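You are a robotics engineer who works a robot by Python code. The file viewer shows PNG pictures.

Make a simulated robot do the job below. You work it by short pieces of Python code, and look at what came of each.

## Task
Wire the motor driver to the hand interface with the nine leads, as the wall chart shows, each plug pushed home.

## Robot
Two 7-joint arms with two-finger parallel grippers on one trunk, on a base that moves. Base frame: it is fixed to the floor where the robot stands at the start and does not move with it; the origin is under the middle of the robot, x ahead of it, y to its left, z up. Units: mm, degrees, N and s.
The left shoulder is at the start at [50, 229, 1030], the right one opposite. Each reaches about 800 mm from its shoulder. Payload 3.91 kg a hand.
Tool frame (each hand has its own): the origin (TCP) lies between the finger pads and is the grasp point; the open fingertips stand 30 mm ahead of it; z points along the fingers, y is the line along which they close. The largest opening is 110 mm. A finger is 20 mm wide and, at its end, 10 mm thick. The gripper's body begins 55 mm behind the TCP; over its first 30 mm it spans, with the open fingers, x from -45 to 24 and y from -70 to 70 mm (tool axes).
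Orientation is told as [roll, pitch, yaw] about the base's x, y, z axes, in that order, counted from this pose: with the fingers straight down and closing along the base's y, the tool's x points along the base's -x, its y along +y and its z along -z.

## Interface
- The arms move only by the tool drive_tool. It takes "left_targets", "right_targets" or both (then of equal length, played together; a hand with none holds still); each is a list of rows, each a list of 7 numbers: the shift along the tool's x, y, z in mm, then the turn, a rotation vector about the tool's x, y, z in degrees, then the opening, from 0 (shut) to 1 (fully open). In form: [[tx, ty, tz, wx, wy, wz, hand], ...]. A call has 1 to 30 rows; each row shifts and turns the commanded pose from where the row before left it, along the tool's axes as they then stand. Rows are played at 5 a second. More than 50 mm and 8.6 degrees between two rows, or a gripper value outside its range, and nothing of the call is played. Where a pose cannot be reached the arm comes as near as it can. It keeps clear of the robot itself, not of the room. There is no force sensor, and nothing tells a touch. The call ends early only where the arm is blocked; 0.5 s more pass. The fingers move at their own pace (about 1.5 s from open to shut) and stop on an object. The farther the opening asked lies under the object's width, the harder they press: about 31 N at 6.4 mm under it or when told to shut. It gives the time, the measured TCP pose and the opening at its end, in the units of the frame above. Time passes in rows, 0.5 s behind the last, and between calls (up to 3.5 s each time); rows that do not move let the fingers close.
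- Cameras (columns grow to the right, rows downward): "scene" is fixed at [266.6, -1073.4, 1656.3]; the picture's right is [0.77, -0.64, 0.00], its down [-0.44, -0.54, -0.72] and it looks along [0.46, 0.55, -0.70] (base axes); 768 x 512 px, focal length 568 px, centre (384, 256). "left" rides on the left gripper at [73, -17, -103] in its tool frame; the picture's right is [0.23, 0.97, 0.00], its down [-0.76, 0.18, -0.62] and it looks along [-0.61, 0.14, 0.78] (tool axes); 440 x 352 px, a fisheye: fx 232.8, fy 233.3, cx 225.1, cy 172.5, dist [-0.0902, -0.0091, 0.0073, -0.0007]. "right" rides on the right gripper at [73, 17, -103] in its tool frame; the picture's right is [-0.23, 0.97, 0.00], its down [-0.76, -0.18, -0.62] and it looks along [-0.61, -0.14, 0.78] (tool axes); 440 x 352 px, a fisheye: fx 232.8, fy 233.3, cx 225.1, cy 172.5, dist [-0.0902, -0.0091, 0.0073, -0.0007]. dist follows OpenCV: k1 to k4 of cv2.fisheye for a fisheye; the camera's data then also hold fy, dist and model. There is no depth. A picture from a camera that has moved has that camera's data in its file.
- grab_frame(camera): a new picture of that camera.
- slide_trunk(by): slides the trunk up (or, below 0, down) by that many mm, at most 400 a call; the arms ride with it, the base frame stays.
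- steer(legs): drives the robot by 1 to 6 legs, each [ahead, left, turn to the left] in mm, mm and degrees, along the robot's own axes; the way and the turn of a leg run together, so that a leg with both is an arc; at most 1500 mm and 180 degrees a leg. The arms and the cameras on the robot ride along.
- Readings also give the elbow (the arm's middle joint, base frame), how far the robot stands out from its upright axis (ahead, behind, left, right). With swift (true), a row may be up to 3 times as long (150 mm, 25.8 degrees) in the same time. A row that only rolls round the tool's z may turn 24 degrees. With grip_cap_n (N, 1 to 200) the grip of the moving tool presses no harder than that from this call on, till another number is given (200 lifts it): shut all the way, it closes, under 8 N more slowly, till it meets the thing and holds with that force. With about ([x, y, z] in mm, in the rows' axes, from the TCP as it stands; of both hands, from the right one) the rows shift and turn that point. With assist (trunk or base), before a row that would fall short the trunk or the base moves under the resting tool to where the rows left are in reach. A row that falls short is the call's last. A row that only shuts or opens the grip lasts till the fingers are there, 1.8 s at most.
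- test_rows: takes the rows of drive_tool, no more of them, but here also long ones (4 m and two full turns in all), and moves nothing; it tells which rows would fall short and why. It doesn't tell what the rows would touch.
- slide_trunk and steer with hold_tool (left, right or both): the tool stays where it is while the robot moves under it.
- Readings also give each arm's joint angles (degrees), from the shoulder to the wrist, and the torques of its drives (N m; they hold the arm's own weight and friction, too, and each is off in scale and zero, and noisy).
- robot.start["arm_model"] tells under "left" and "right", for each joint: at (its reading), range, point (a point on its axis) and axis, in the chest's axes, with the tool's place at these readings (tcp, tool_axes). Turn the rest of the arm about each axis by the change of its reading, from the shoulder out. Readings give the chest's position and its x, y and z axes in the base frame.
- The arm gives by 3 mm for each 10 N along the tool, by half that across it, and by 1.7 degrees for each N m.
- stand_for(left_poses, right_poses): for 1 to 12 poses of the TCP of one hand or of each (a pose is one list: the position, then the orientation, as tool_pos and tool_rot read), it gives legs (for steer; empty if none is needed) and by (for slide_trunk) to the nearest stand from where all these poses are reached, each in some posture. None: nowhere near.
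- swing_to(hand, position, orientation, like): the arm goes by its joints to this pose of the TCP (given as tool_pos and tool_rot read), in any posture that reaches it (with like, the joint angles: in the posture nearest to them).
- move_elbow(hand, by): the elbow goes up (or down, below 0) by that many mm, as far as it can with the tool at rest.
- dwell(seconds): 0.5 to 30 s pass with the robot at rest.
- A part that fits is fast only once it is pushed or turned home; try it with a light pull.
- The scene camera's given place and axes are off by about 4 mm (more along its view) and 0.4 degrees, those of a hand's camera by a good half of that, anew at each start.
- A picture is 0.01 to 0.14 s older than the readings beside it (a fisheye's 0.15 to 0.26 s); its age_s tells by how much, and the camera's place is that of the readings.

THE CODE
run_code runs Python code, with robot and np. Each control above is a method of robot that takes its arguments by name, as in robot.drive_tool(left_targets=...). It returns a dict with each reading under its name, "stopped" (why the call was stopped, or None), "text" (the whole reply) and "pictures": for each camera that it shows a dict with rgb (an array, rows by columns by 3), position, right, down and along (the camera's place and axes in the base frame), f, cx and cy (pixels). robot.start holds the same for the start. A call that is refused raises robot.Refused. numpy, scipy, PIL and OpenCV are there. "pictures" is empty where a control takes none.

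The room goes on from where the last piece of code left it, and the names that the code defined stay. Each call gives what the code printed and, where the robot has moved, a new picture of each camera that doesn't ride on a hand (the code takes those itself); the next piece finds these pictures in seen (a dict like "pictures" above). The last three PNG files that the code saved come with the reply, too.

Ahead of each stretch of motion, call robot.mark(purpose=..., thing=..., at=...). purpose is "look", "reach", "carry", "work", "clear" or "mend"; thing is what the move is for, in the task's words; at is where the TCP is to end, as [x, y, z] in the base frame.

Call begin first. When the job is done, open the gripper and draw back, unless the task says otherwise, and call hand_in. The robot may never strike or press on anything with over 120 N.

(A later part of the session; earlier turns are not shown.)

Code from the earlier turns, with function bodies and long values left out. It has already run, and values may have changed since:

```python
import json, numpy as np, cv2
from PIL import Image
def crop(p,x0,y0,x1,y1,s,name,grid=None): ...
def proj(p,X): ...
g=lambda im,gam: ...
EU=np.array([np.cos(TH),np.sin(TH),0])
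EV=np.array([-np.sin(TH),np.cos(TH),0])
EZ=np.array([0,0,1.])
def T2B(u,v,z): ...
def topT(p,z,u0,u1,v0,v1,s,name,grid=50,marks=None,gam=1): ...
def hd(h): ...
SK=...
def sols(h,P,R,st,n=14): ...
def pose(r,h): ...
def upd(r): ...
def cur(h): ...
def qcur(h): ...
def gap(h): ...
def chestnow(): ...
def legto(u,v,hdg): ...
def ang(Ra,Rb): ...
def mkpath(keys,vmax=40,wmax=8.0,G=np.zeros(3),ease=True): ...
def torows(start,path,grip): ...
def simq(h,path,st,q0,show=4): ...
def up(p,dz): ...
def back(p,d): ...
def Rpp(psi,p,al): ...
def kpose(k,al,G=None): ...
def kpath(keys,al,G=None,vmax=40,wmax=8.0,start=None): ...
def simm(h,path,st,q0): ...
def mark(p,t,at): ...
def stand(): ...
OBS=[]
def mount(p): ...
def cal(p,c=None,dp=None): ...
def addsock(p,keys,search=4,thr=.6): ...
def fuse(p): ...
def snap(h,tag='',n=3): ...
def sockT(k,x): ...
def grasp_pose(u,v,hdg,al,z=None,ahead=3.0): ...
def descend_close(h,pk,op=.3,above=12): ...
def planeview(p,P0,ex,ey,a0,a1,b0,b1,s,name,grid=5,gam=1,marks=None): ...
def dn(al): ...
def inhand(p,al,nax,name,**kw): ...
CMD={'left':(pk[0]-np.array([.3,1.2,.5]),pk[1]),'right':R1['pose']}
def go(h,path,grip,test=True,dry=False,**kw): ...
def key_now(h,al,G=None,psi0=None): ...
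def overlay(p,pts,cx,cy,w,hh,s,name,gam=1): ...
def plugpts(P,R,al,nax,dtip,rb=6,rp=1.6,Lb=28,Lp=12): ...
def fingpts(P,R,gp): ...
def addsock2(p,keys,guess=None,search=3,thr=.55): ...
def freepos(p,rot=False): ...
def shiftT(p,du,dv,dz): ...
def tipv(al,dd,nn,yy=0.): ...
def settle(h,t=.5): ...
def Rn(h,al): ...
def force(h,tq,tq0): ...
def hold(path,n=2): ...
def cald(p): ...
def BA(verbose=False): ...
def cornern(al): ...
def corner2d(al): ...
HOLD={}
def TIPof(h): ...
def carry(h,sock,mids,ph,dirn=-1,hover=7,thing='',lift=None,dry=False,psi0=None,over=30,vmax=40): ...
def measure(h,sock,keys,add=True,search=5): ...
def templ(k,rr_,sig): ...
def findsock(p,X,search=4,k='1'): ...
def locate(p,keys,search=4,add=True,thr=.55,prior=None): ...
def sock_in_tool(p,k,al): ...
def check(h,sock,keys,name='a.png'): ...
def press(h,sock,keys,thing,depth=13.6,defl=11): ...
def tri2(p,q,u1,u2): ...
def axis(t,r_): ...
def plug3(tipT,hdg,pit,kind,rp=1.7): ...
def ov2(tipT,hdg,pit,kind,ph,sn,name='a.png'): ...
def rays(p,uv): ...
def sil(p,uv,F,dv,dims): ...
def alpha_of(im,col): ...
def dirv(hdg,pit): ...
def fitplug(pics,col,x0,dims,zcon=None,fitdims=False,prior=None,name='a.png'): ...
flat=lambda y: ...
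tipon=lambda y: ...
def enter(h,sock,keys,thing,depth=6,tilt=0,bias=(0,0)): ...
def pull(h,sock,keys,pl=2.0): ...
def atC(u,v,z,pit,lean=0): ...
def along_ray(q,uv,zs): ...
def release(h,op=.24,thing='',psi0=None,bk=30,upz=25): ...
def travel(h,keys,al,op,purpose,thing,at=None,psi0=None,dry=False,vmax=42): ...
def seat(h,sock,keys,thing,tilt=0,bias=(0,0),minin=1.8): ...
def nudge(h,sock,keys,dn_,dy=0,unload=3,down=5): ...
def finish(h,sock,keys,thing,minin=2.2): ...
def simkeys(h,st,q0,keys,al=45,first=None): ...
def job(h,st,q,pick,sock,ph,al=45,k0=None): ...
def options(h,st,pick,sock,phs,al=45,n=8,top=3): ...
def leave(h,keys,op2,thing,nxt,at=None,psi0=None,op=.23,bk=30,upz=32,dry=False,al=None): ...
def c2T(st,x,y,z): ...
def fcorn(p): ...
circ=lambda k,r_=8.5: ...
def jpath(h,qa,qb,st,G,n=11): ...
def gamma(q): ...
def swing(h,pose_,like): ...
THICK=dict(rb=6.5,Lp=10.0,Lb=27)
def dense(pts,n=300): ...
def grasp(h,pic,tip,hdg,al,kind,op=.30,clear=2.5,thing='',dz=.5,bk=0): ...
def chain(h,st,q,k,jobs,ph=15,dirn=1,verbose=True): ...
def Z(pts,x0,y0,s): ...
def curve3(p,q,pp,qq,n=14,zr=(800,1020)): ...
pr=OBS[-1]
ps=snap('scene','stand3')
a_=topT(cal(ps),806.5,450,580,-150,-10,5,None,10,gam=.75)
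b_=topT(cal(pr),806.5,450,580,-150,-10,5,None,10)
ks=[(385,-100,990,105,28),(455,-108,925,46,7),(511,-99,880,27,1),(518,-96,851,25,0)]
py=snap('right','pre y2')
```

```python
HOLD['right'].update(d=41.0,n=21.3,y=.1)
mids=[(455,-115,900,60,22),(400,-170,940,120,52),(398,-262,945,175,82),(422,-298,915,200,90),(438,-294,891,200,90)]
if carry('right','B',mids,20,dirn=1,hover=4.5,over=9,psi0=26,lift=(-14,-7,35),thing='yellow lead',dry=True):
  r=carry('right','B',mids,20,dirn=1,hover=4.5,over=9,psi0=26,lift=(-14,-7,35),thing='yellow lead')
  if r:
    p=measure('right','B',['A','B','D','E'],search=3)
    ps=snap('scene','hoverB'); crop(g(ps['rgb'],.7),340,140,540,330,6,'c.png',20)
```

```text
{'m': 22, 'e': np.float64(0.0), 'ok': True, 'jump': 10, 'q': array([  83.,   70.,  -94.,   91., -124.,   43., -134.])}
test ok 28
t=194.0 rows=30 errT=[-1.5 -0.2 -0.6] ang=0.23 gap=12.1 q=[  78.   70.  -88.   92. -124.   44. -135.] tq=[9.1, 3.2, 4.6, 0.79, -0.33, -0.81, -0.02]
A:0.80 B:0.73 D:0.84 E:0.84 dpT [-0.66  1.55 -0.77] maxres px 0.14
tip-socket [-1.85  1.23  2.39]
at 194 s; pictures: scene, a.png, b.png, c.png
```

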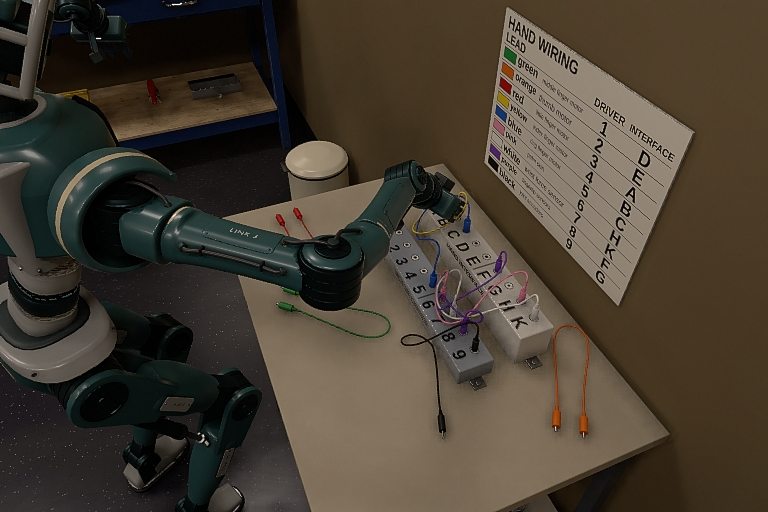

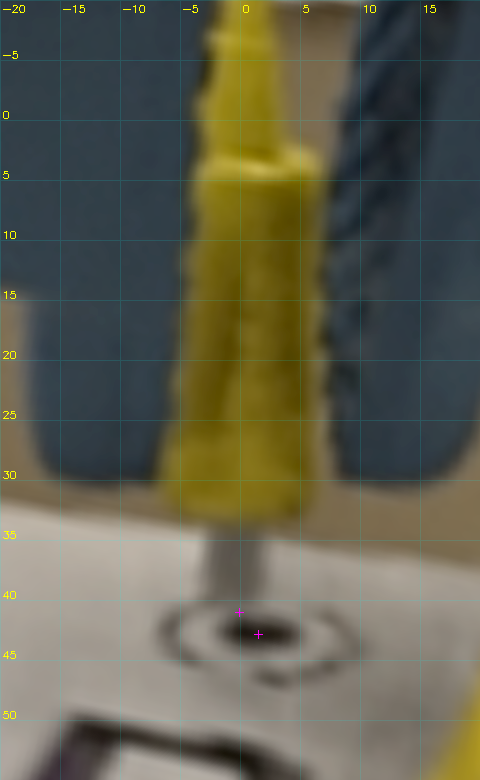

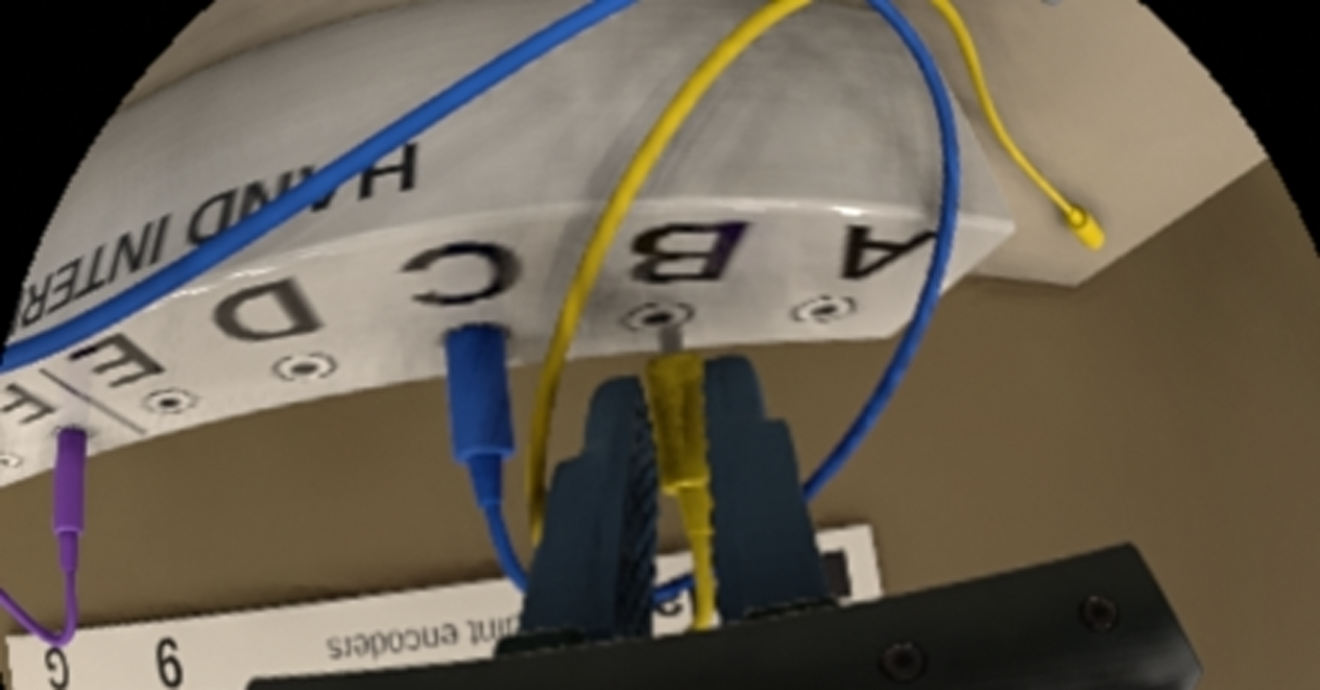

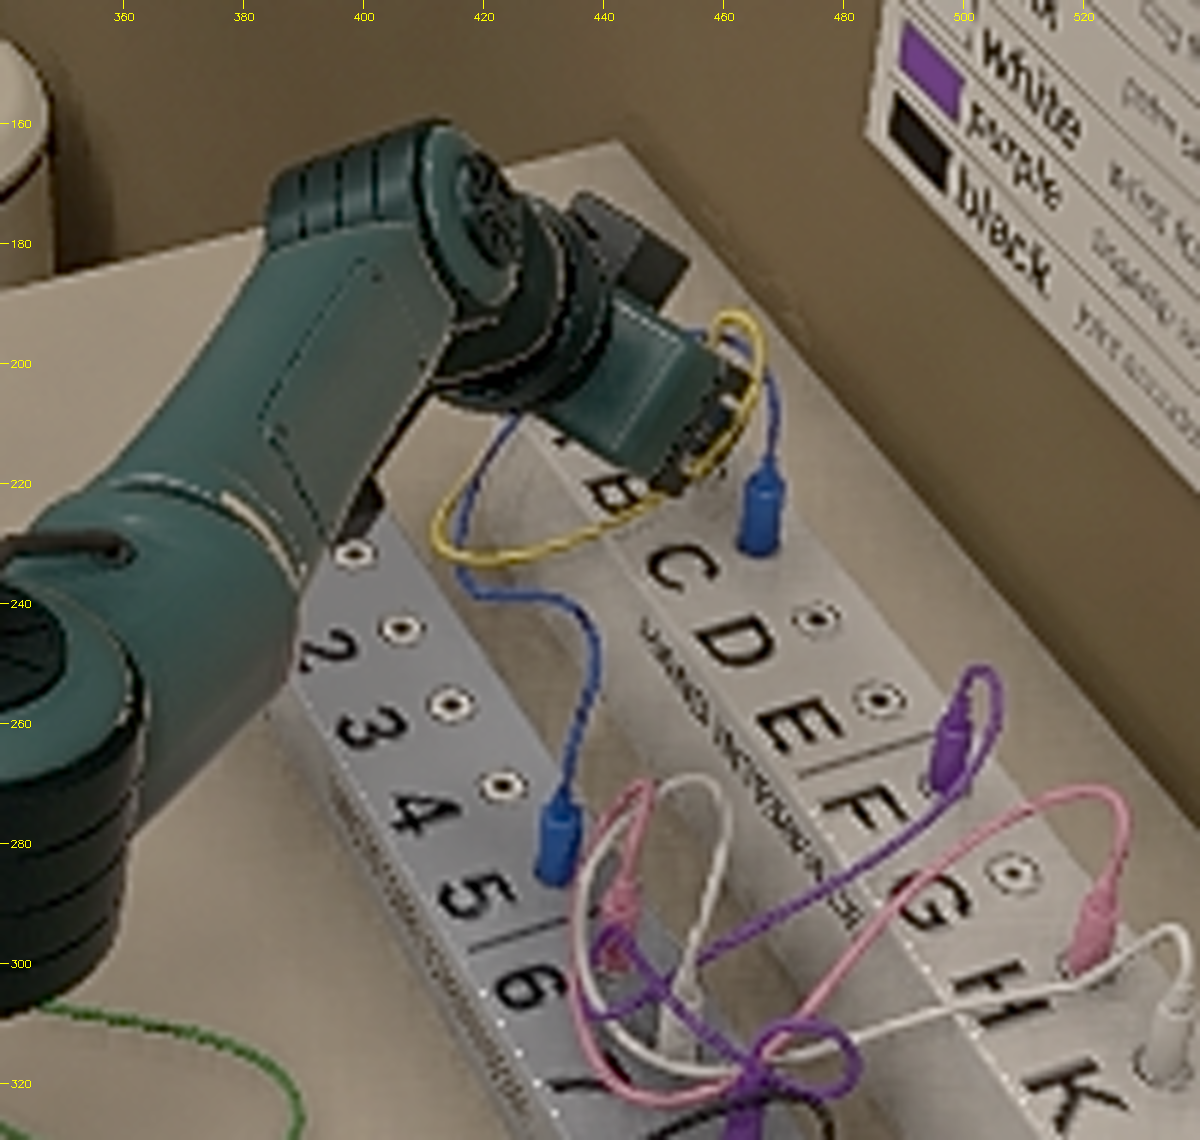

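```python
HOLD['right'].update(d=41.0,y=.5)
ok=seat('right','B',['A','D','E'],'yellow lead'); print(ok)
```

```text
t=195.3 rows=6 errT=[-1.   1.   1.2] ang=0.23 gap=12.5 q=[  77.   69.  -88.   91. -126.   43. -135.] tq=[8.14, 2.67, 4.1, 0.46, -0.29, -0.44, 0.0]
A:0.82 D:0.86 E:0.77 dpT [-0.32  0.36 -0.61] maxres px 0.41
tip-socket [ 0.59  0.21 -2.85] deflT [0.3 0.2 2. ] F [0.  0.6 1.6] chest [-5.  2.] sock(d,n,y) [38.15 20.7   0.5 ]
t=196.6 rows=6 errT=[-1.8 -0.8  8.2] ang=1.12 gap=12.5 q=[  76.   69.  -88.   91. -128.   41. -133.] tq=[4.12, 1.63, 1.16, -0.19, 0.35, 0.55, 0.01]
A:0.73 D:0.81 E:0.71 dpT [-0.27  1.24 -0.49] maxres px 0.15
tip-socket [  0.49   0.38 -10.42] deflT [-0.5  0.1 10.1] F [-0.1  1.1  9.2] chest [-20.   7.] sock(d,n,y) [30.57 20.93  0.29]
t=197.5 rows=4 errT=[-0.3  0.9 -2.5] ang=0.27 gap=12.5 q=[  77.   69.  -88.   90. -125.   42. -135.] tq=[10.27, 3.64, 5.48, -0.73, -0.83, -0.96, -0.07]
A:0.78 D:0.83 E:0.76 dpT [-0.55  0.37 -1.04] maxres px 0.05
tip-socket [  0.48   0.32 -10.24] deflT [ 0.4  0.2 -1.3] F [-4.   2.5 -0.1] chest [0. 1.] sock(d,n,y) [30.76 20.73  0.36]
moved out by 0.18
True
at 198 s; pictures: scene, a.png, b.png
```

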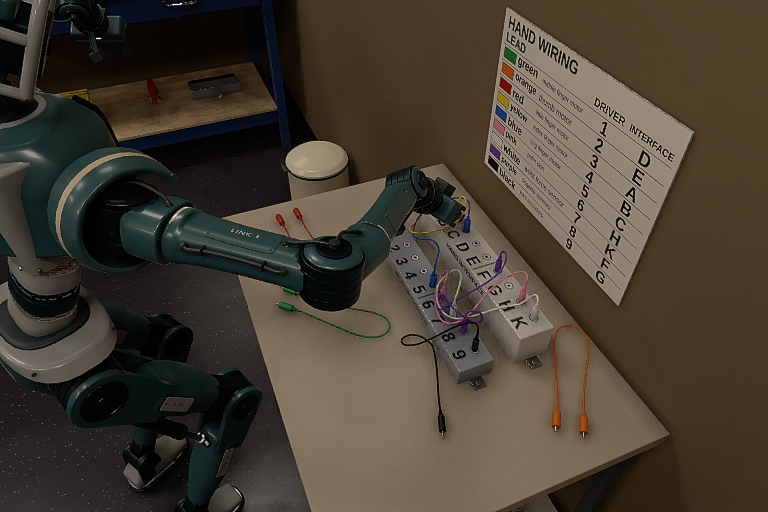

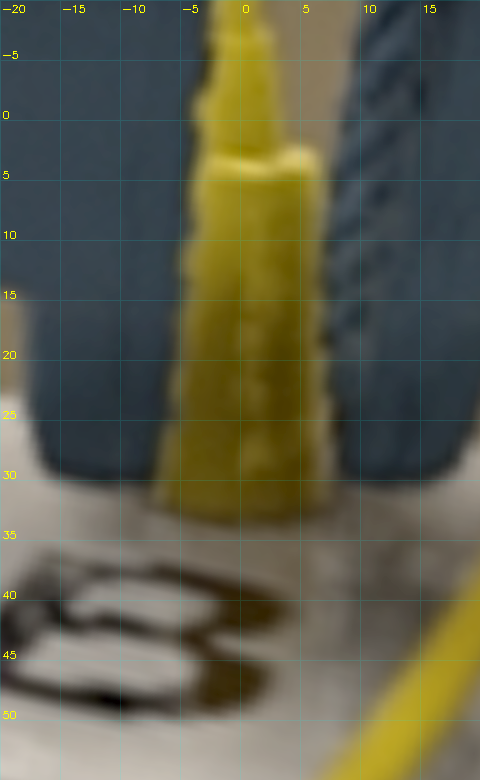

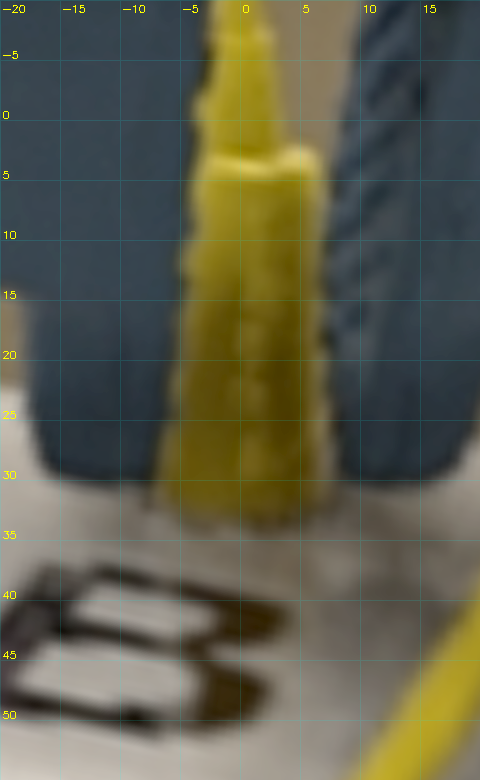

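```python
p=HOLD['right']['last']; topT(cald(p),806.5,380,560,-200,0,4,'a.png',10,gam=.8)
def leave2(h,keys,op2,thing,nxt,at=None,psi0=None,op=.25,outs=((20,22),(48,60)),dry=False,al=None,n_open=2):
    al=al or HOLD[h]['al']; k0=key_now(h,al,psi0=psi0); b=hd(k0[3]); b=np.array([b@EU,b@EV])
    ks=[k0]+[(k0[0]+x*b[0],k0[1]+x*b[1],k0[2]+z,k0[3],k0[4]) for x,z in outs]+list(keys); path=kpath(ks,al,vmax=42,wmax=8.3)
    if dry: print(np.round(k0),simm(h,path,stand(),qcur(h))); return go(h,path,op,dry=True)
    i=min(len(path)-2,max(3,int(np.argmax([np.linalg.norm(p_[0]-path[0][0])>110 for p_ in path]))))
    t=robot.test_rows(**{h+'_targets':torows(CMD[h],path[(len(path)-1)%2::2],.3)})
    if 'would fall short: row' in t['text']: print('TEST',t['text']); return None
    mark('clear',thing,path[i][0]); go(h,[CMD[h]]*n_open+path[:i+1],op,test=False); OUT[0]=snap(h,'out')
    mark('reach',nxt,path[-1][0] if at is None else at); rest=hold(path[i+1:]); return go(h,rest,np.r_[np.linspace(op,op2,4),[op2]*len(rest)][:len(rest)],test=False)
OUT=[None]
ks=[(385,-215,1000,140,52),(400,-125,965,75,20),(490,-62,885,28,2),(498,-58,851,26,0)]
leave2('right',ks,.28,'yellow lead','yellow lead',psi0=200,dry=True)
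```

```text
[ 458. -290.  895.  200.   90.] {'m': 20, 'e': np.float64(0.0), 'ok': True, 'jump': 11, 'q': array([  80.,   27.,  -95.,   49., -120.,   38.,   41.])}
test ok 28
at 198 s; pictures: scene, a.png
```

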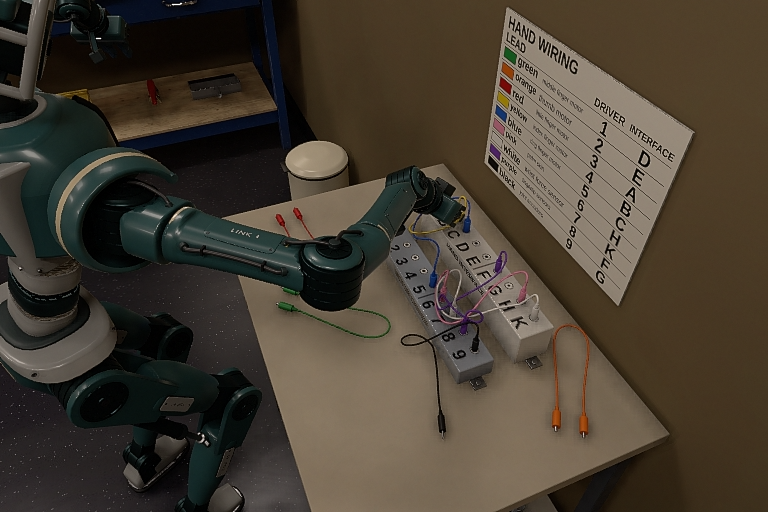

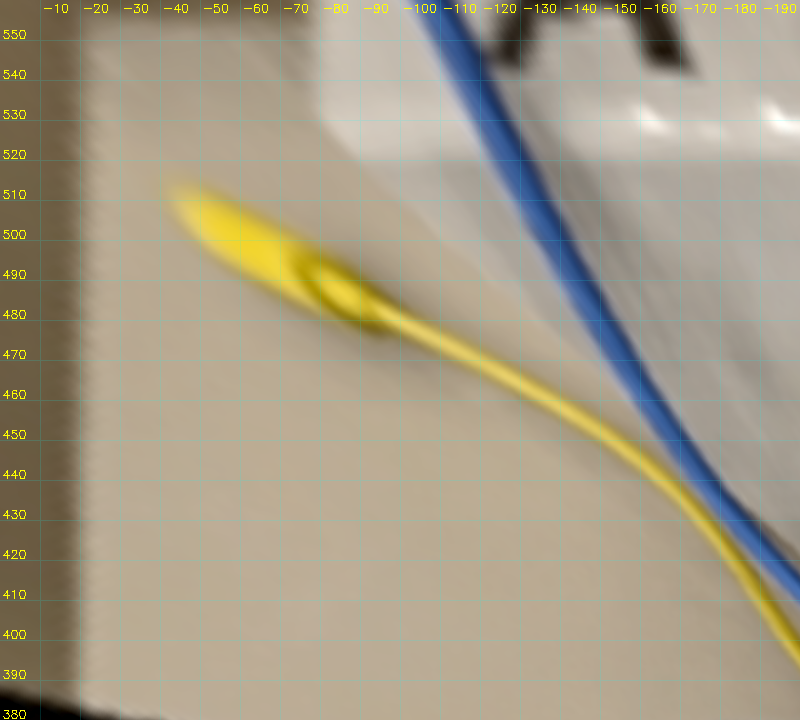

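```python
ks=[(390,-215,1000,150,54),(415,-130,962,95,20),(489,-80,885,62,2),(495,-72,853,60,0)]
if leave2('right',ks,.28,'yellow lead','yellow lead',psi0=200,dry=True):
    r=leave2('right',ks,.28,'yellow lead','yellow lead',at=T2B(495,-72,820),psi0=200)
    py=snap('right','pre y1'); topT(cal(py),806.5,460,530,-110,-35,12,'a.png',5); crop(py,0,0,440,260,3,'b.png',20); crop(g(OUT[0]['rgb'],.8),0,0,440,260,3,'c.png',20)
```

```text
[ 458. -290.  895.  200.   90.] {'m': 20, 'e': np.float64(0.0), 'ok': True, 'jump': 11, 'q': array([ 75.,  28., -78.,  33., -74.,  44., -41.])}
test ok 24
t=200.0 rows=9 errT=[-0.3  0.8 -1.4] ang=0.28 gap=27.4 q=[  92.   55.  -82.   88. -111.   92. -111.] tq=[10.54, 0.29, 4.31, 0.37, -0.44, -0.31, -0.04]
t=204.0 rows=19 errT=[-2.   0.8 -0.7] ang=0.36 gap=31.3 q=[ 70.  26. -62.  34. -88.  48. -40.] tq=[14.07, 2.49, 2.3, 2.4, 0.27, -0.77, 0.05]
at 204 s; pictures: scene, a.png, b.png, c.png
```

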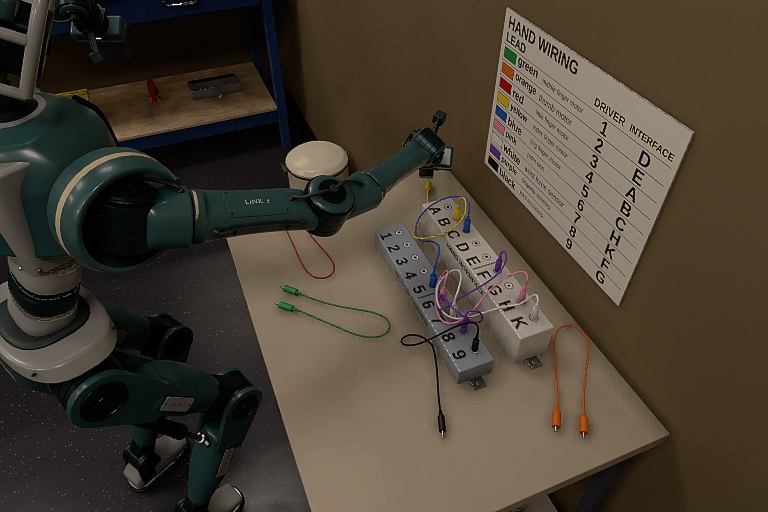

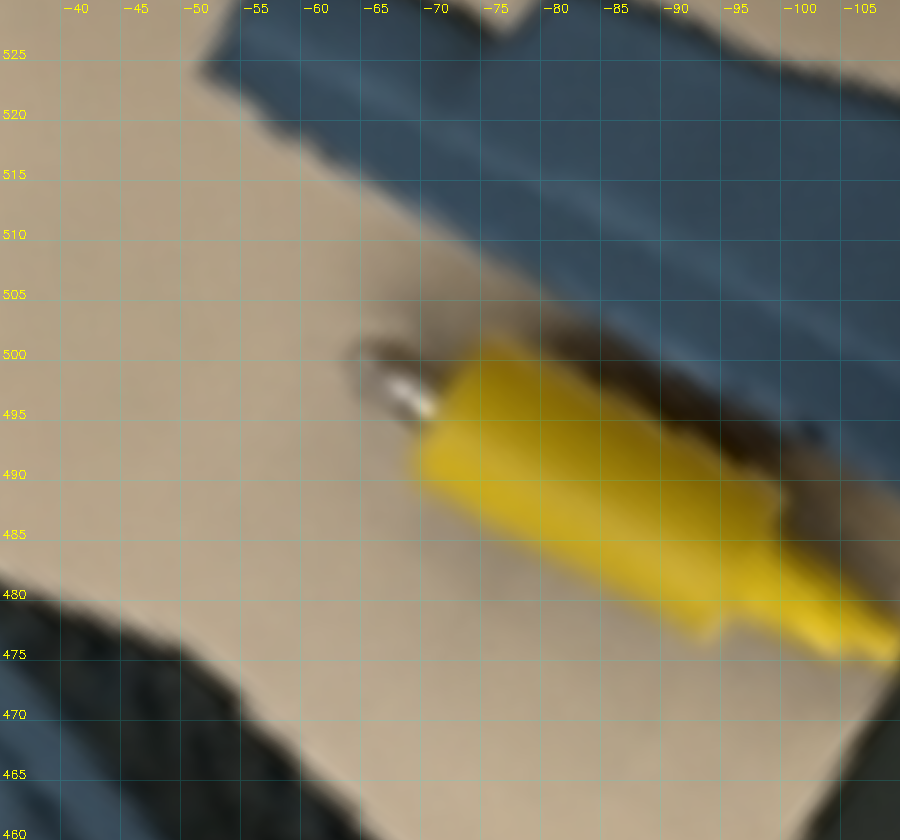

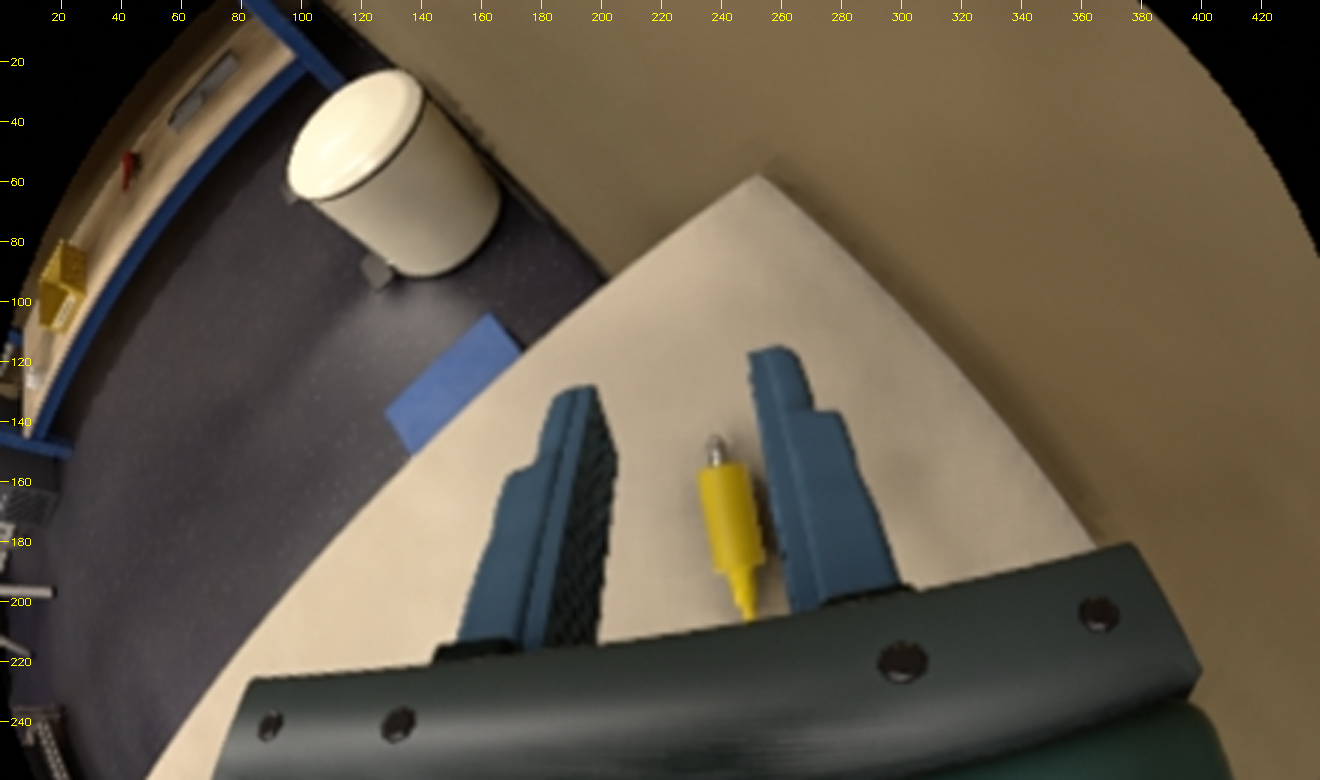

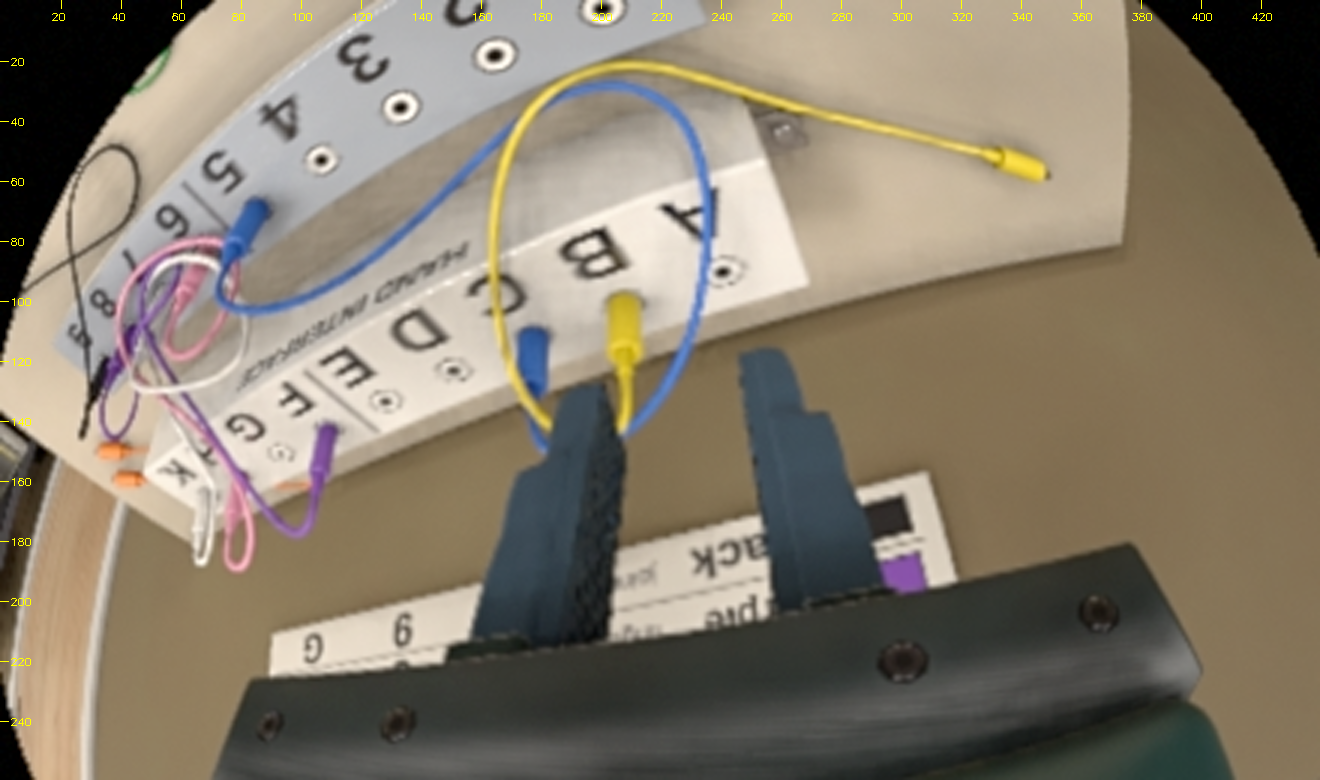

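```python
r=grasp('right',py,(500.8,-64.2),61.3,45,THICK,op=.284,thing='yellow lead',dz=.7)
```

```text
t=206.1 rows=7 errT=[-0.9  0.6 -1.9] ang=0.15 gap=12.4 q=[ 66.  26. -59.  31. -85.  45. -49.] tq=[14.12, 1.95, 2.18, 2.14, 0.37, -0.65, 0.02]
corner z 799.77 chest [0.0, 0.0, 1.0] n 21.25255148499634 d 40.7842712474619
at 206 s; pictures: scene, a.png, b.png
```

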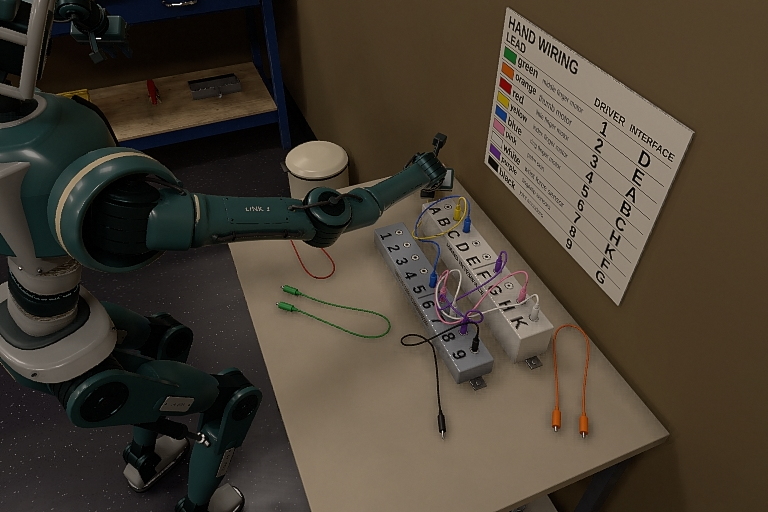

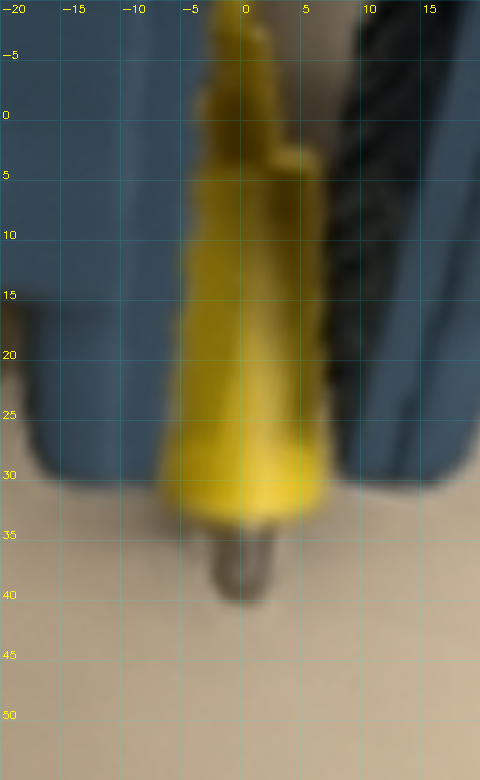

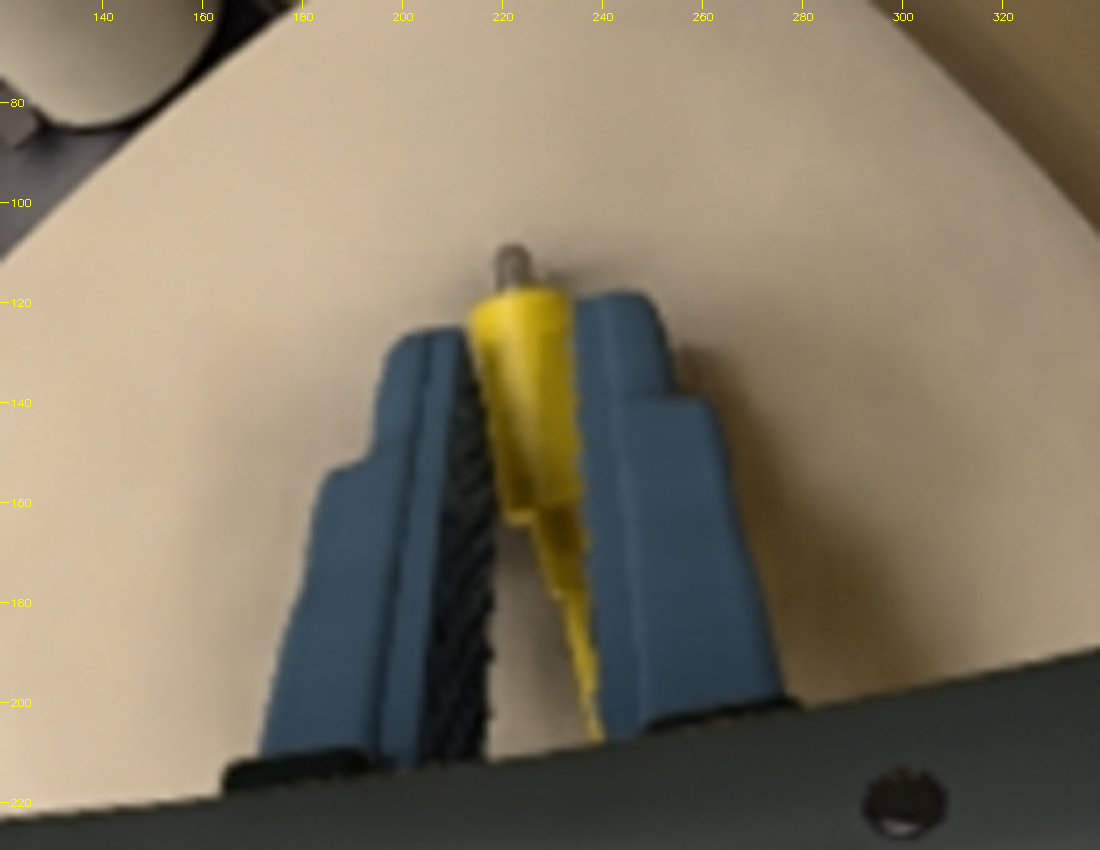

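```python
HOLD['right'].update(d=40.3,n=20.8,y=0.)
mids=[(420,-120,915,95,25),(340,-225,945,150,62),(325,-335,920,192,88)]
if carry('right','4',mids,15,dirn=1,hover=5,psi0=61,lift=(-8,-8,35),thing='yellow lead',dry=True):
  r=carry('right','4',mids,15,dirn=1,hover=5,psi0=61,lift=(-8,-8,35),thing='yellow lead')
  if r:
    p=measure('right','4',['1','2','3','4'],search=3)
    ps=snap('scene','hover4'); crop(g(ps['rgb'],.7),340,140,540,330,6,'c.png',20)
```

```text
{'m': 20, 'e': np.float64(0.0), 'ok': True, 'jump': 11, 'q': array([  69.,   92.,  -91.,  117., -143.,   41., -114.])}
test ok 24
t=211.4 rows=26 errT=[-1.6  1.  -1. ] ang=0.27 gap=12.4 q=[  72.   92.  -95.  118. -143.   41. -114.] tq=[5.24, 3.26, 4.29, 0.62, -0.36, -0.29, -0.08]
1:0.74 2:0.74 3:0.84 4:0.63 dpT [ 0.17 -0.43 -0.53] maxres px 0.1
tip-socket [-1.19  0.69  3.36]
at 212 s; pictures: scene, a.png, b.png, c.png
```

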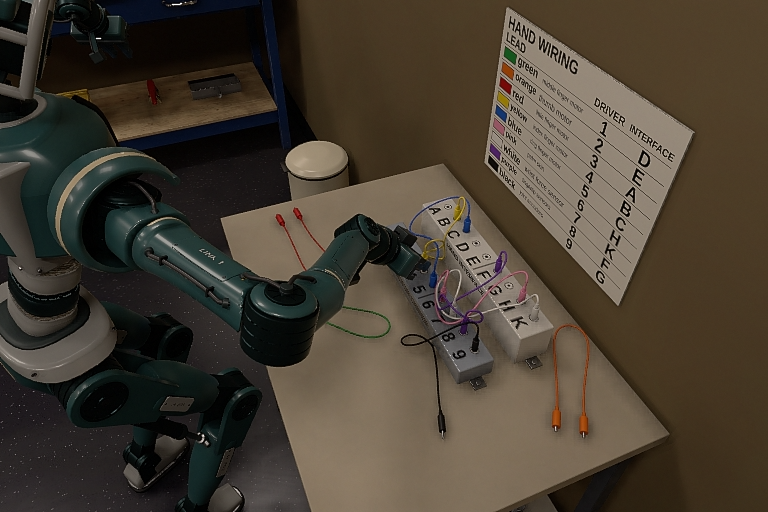

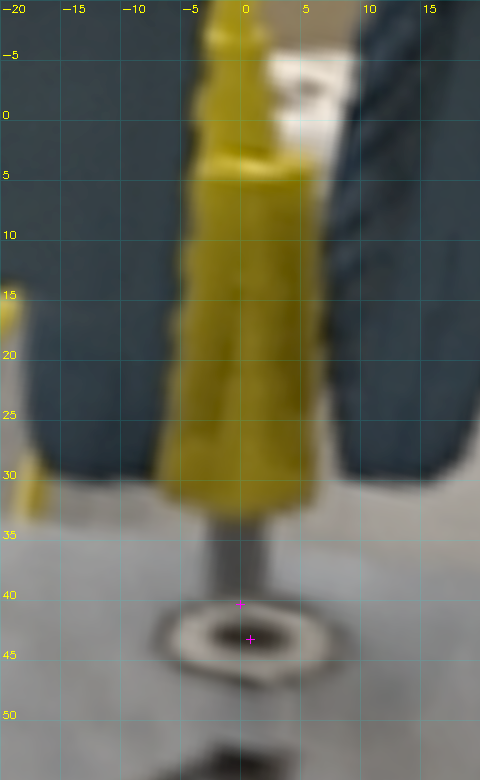

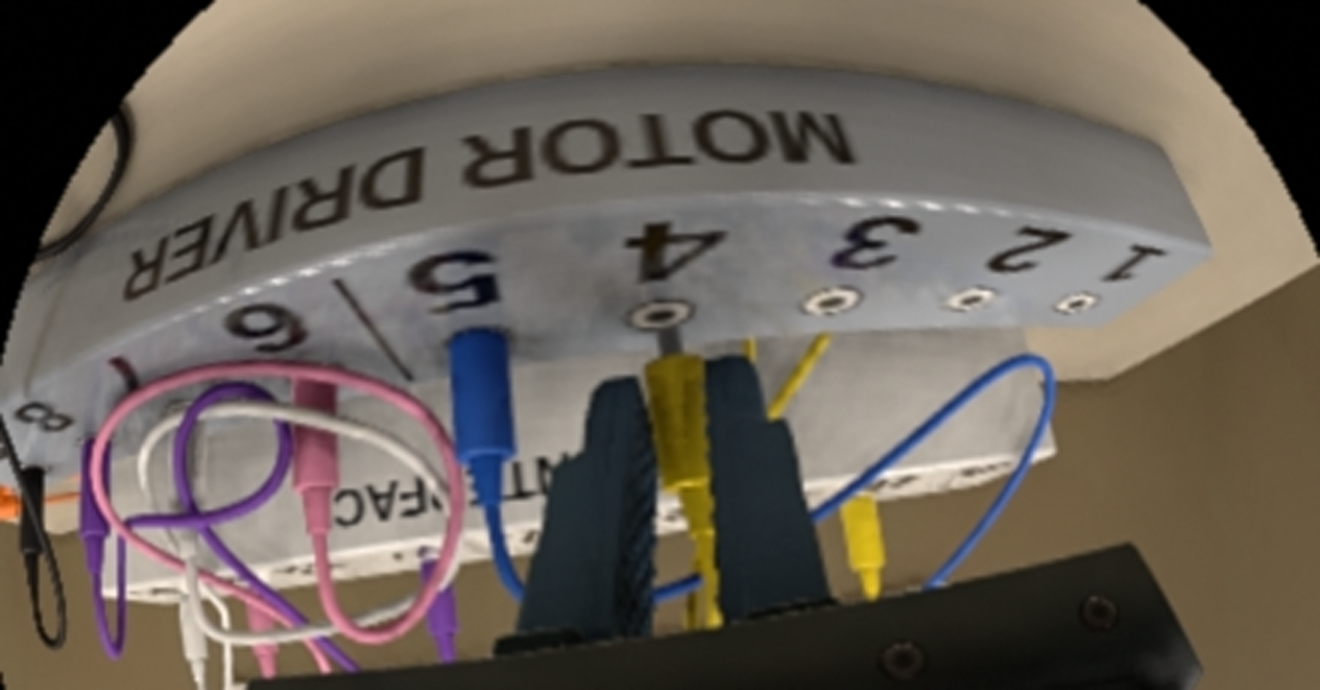

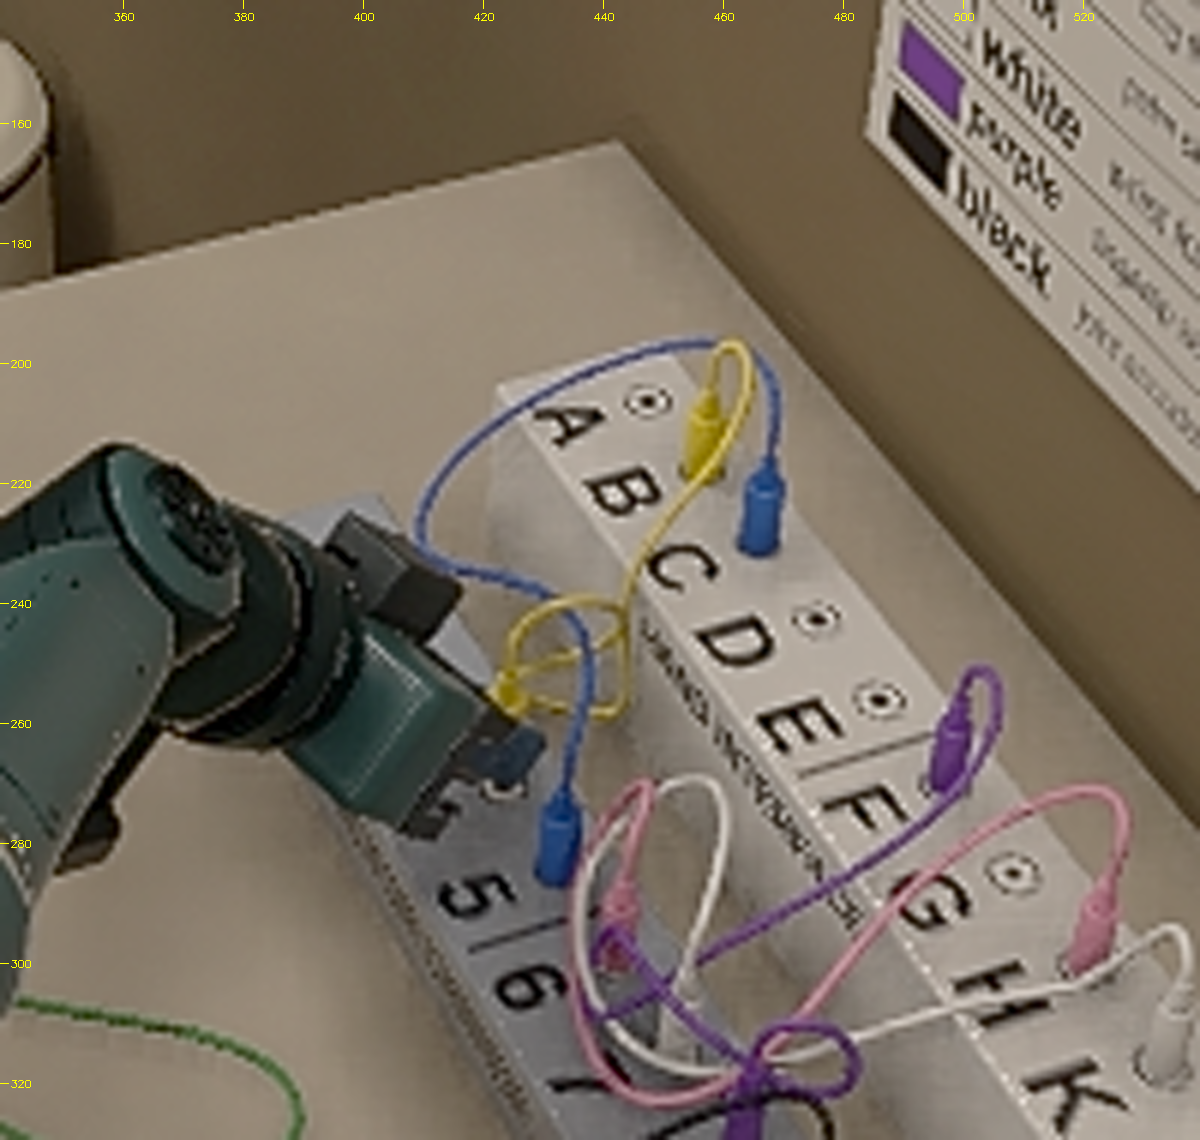

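```python
HOLD['right'].update(d=40.2,y=.2)
ok=seat('right','4',['1','2','3'],'yellow lead'); print(ok)
```

```text
t=212.8 rows=6 errT=[-1.6  1.1  1.3] ang=0.45 gap=12.4 q=[  72.   91.  -95.  117. -146.   40. -112.] tq=[3.78, 3.97, 3.22, 0.46, -0.23, -0.1, 0.02]
1:0.71 2:0.74 3:0.79 dpT [ 0.08 -0.2  -0.56] maxres px 0.09
tip-socket [ 0.39  0.03 -2.51] deflT [-0.   0.1  2.3] F [0.8 0.4 1.8] chest [-6.  3.] sock(d,n,y) [37.68 20.44  0.26]
t=214.1 rows=6 errT=[-1.8  0.4  9.5] ang=1.38 gap=12.4 q=[  70.   91.  -96.  116. -150.   39. -109.] tq=[-0.14, 1.4, -0.2, 0.07, 0.9, 0.08, -0.03]
1:0.56 2:0.65 3:0.72 dpT [ 0.31 -0.43  0.27] maxres px 0.06
tip-socket [ 1.11  0.31 -9.52] deflT [ 0.   0.1 10.9] F [-2.4 -0.4 13.4] chest [-23.  10.] sock(d,n,y) [30.65 19.91  0.14]
t=215.0 rows=4 errT=[-1.2  0.3 -2. ] ang=0.18 gap=12.4 q=[  71.   91.  -95.  116. -146.   40. -112.] tq=[6.2, 4.78, 5.0, -0.07, -0.73, -0.27, -0.07]
1:0.62 2:0.68 3:0.76 dpT [ 0.19  0.4  -0.27] maxres px 0.22
tip-socket [ 0.16 -0.02 -9.14] deflT [ 0.1  0.  -1.1] F [-0.3  1.5 -2.1] chest [1. 0.] sock(d,n,y) [31.06 20.66  0.24]
moved out by 0.38
True
at 215 s; pictures: scene, a.png, b.png
```

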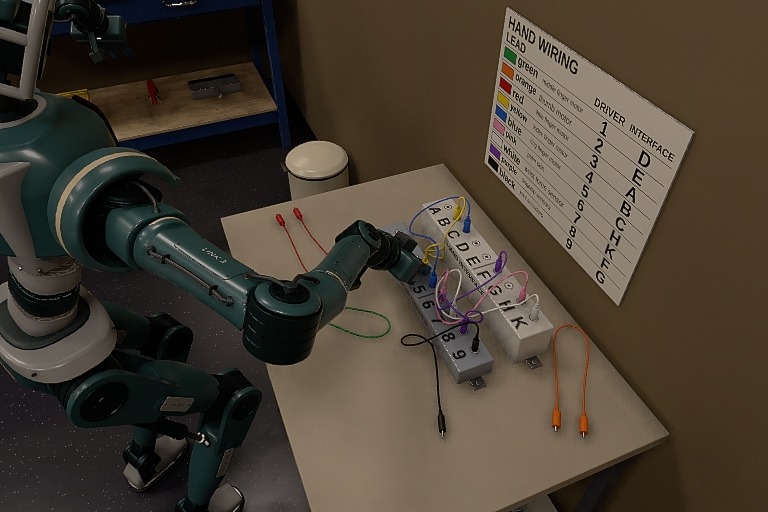

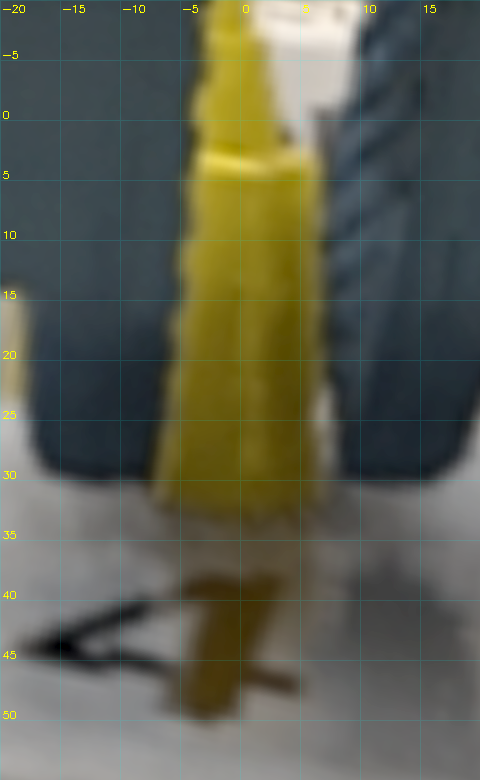

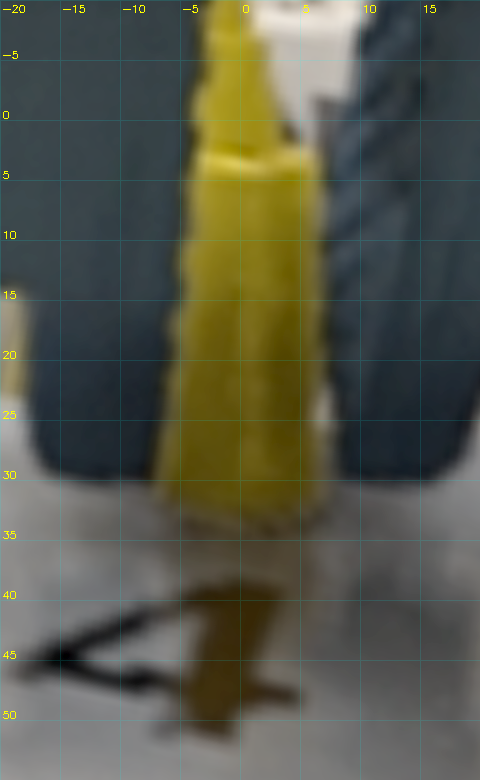

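```python
p=snap('right','in4b',n=8); locate(p,['1','2','3'],2.4,add=False,prior=1)
def sideview(p,k,name=None,w=13,z0=-6,z1=42,s=16,gam=.6,marks=(0,27.5)):
    q=cald(p) if p['cam']!='scene' else cal(p); X=T2B(*SK[k]); f=X-q['position']; f[2]=0; f/=np.linalg.norm(f); a=np.cross(f,EZ)
    A,Zz=np.meshgrid(np.arange(-w,w,1/s),np.arange(z1,z0,-1/s)); uv=proj(q,X+A[...,None]*a+Zz[...,None]*EZ).astype(np.float32)
    im=cv2.remap(g(p['rgb'],gam),uv[...,0],uv[...,1],cv2.INTER_CUBIC); rb=6.5 if k in '12345ABCDE' else 5.5
    o=q['position']
    for zz in marks:
        for t in np.arange(0,6.28,.26):
            Y=X+rb*(np.cos(t)*a+np.sin(t)*f)+zz*EZ; Y2=o+(Y-o)*((X-o)@f)/((Y-o)@f); cv2.circle(im,(int(((Y2-X)@a+w)*s),int((z1-(Y2-X)[2])*s)),1,(255,0,0),-1)
    cv2.putText(im,k,(5,20),0,.7,(255,255,255),2)
    if name: Image.fromarray(im).save(name)
    return im
p5in=[o for o in OBS if o['tag']=='in 5'][-1]
Image.fromarray(np.hstack([sideview(p,'4'),sideview(p,'5'),sideview(p5in,'5')])).save('a.png')
```

```text
1:0.61 2:0.68 3:0.76 dpT [ 0.18  0.4  -0.27] maxres px 0.22
at 215 s; pictures: a.png
```

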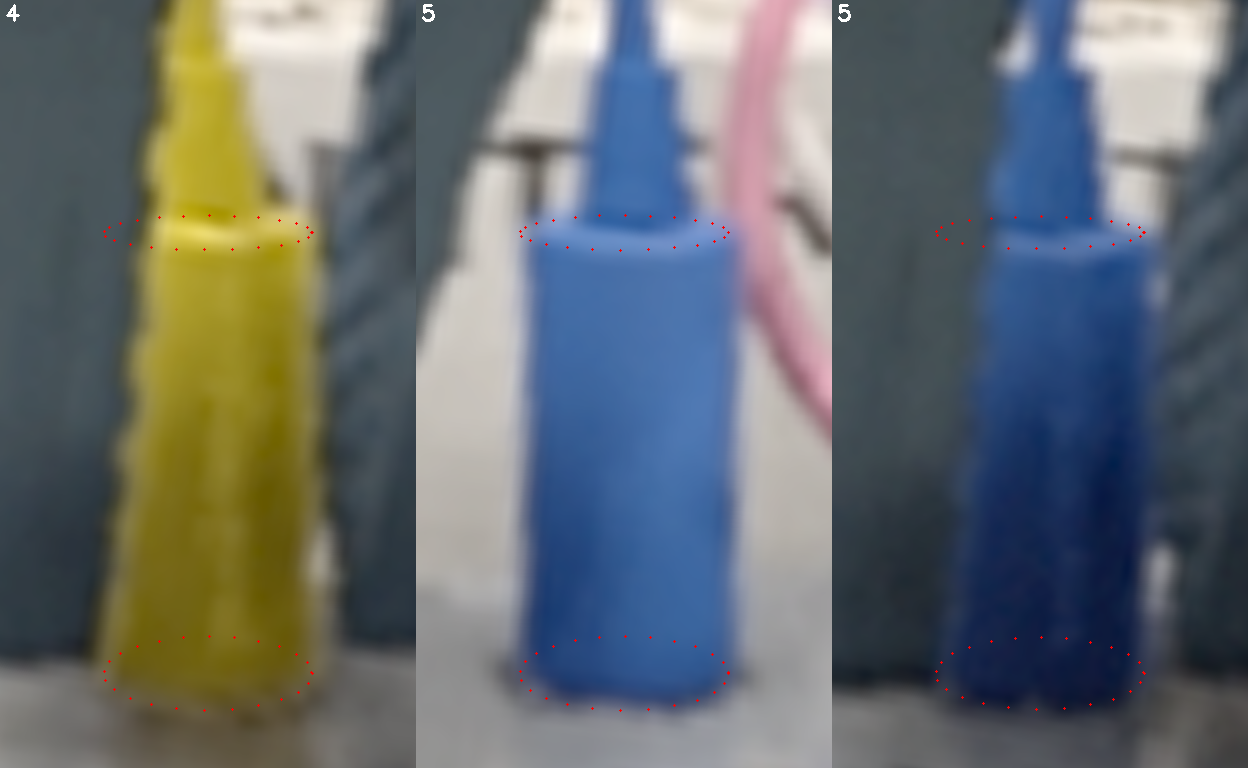

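```python
ks=[(235,-215,950,140,44),(165,-68,885,95,3),(163,-60,851,92,0)]
if leave2('right',ks,.28,'yellow lead','red lead',psi0=195,outs=((20,22),(45,52)),dry=True):
    r=leave2('right',ks,.28,'yellow lead','red lead',at=T2B(163,-60,820),psi0=195,outs=((20,22),(45,52)))
    py=snap('right','pre r1'); topT(cal(py),806.5,130,195,-95,-25,12,'a.png',5); crop(g(OUT[0]['rgb'],.8),0,0,440,260,3,'b.png',20)
    ps=snap('scene','pre r1'); crop(g(ps['rgb'],.7),340,140,540,330,6,'c.png',20)
```

```text
[ 342. -374.  860.  195.   90.] {'m': 11, 'e': np.float64(0.0), 'ok': True, 'jump': 15, 'q': array([  66.,   57.,  -84.,  114., -100.,   38.,  -11.])}
test ok 20
t=217.7 rows=8 errT=[-1.5 -0.8 -1.2] ang=0.09 gap=27.4 q=[  83.   78.  -81.  127. -116.   90.  -96.] tq=[6.08, 1.56, 3.94, 0.22, -0.48, -0.21, -0.04]
t=220.9 rows=16 errT=[-0.4 -0.4 -1. ] ang=0.22 gap=31.6 q=[  60.   56.  -77.  114. -101.   42.  -12.] tq=[9.11, 3.33, 4.27, 1.69, 0.11, -0.89, -0.06]
at 221 s; pictures: scene, a.png, b.png, c.png
```

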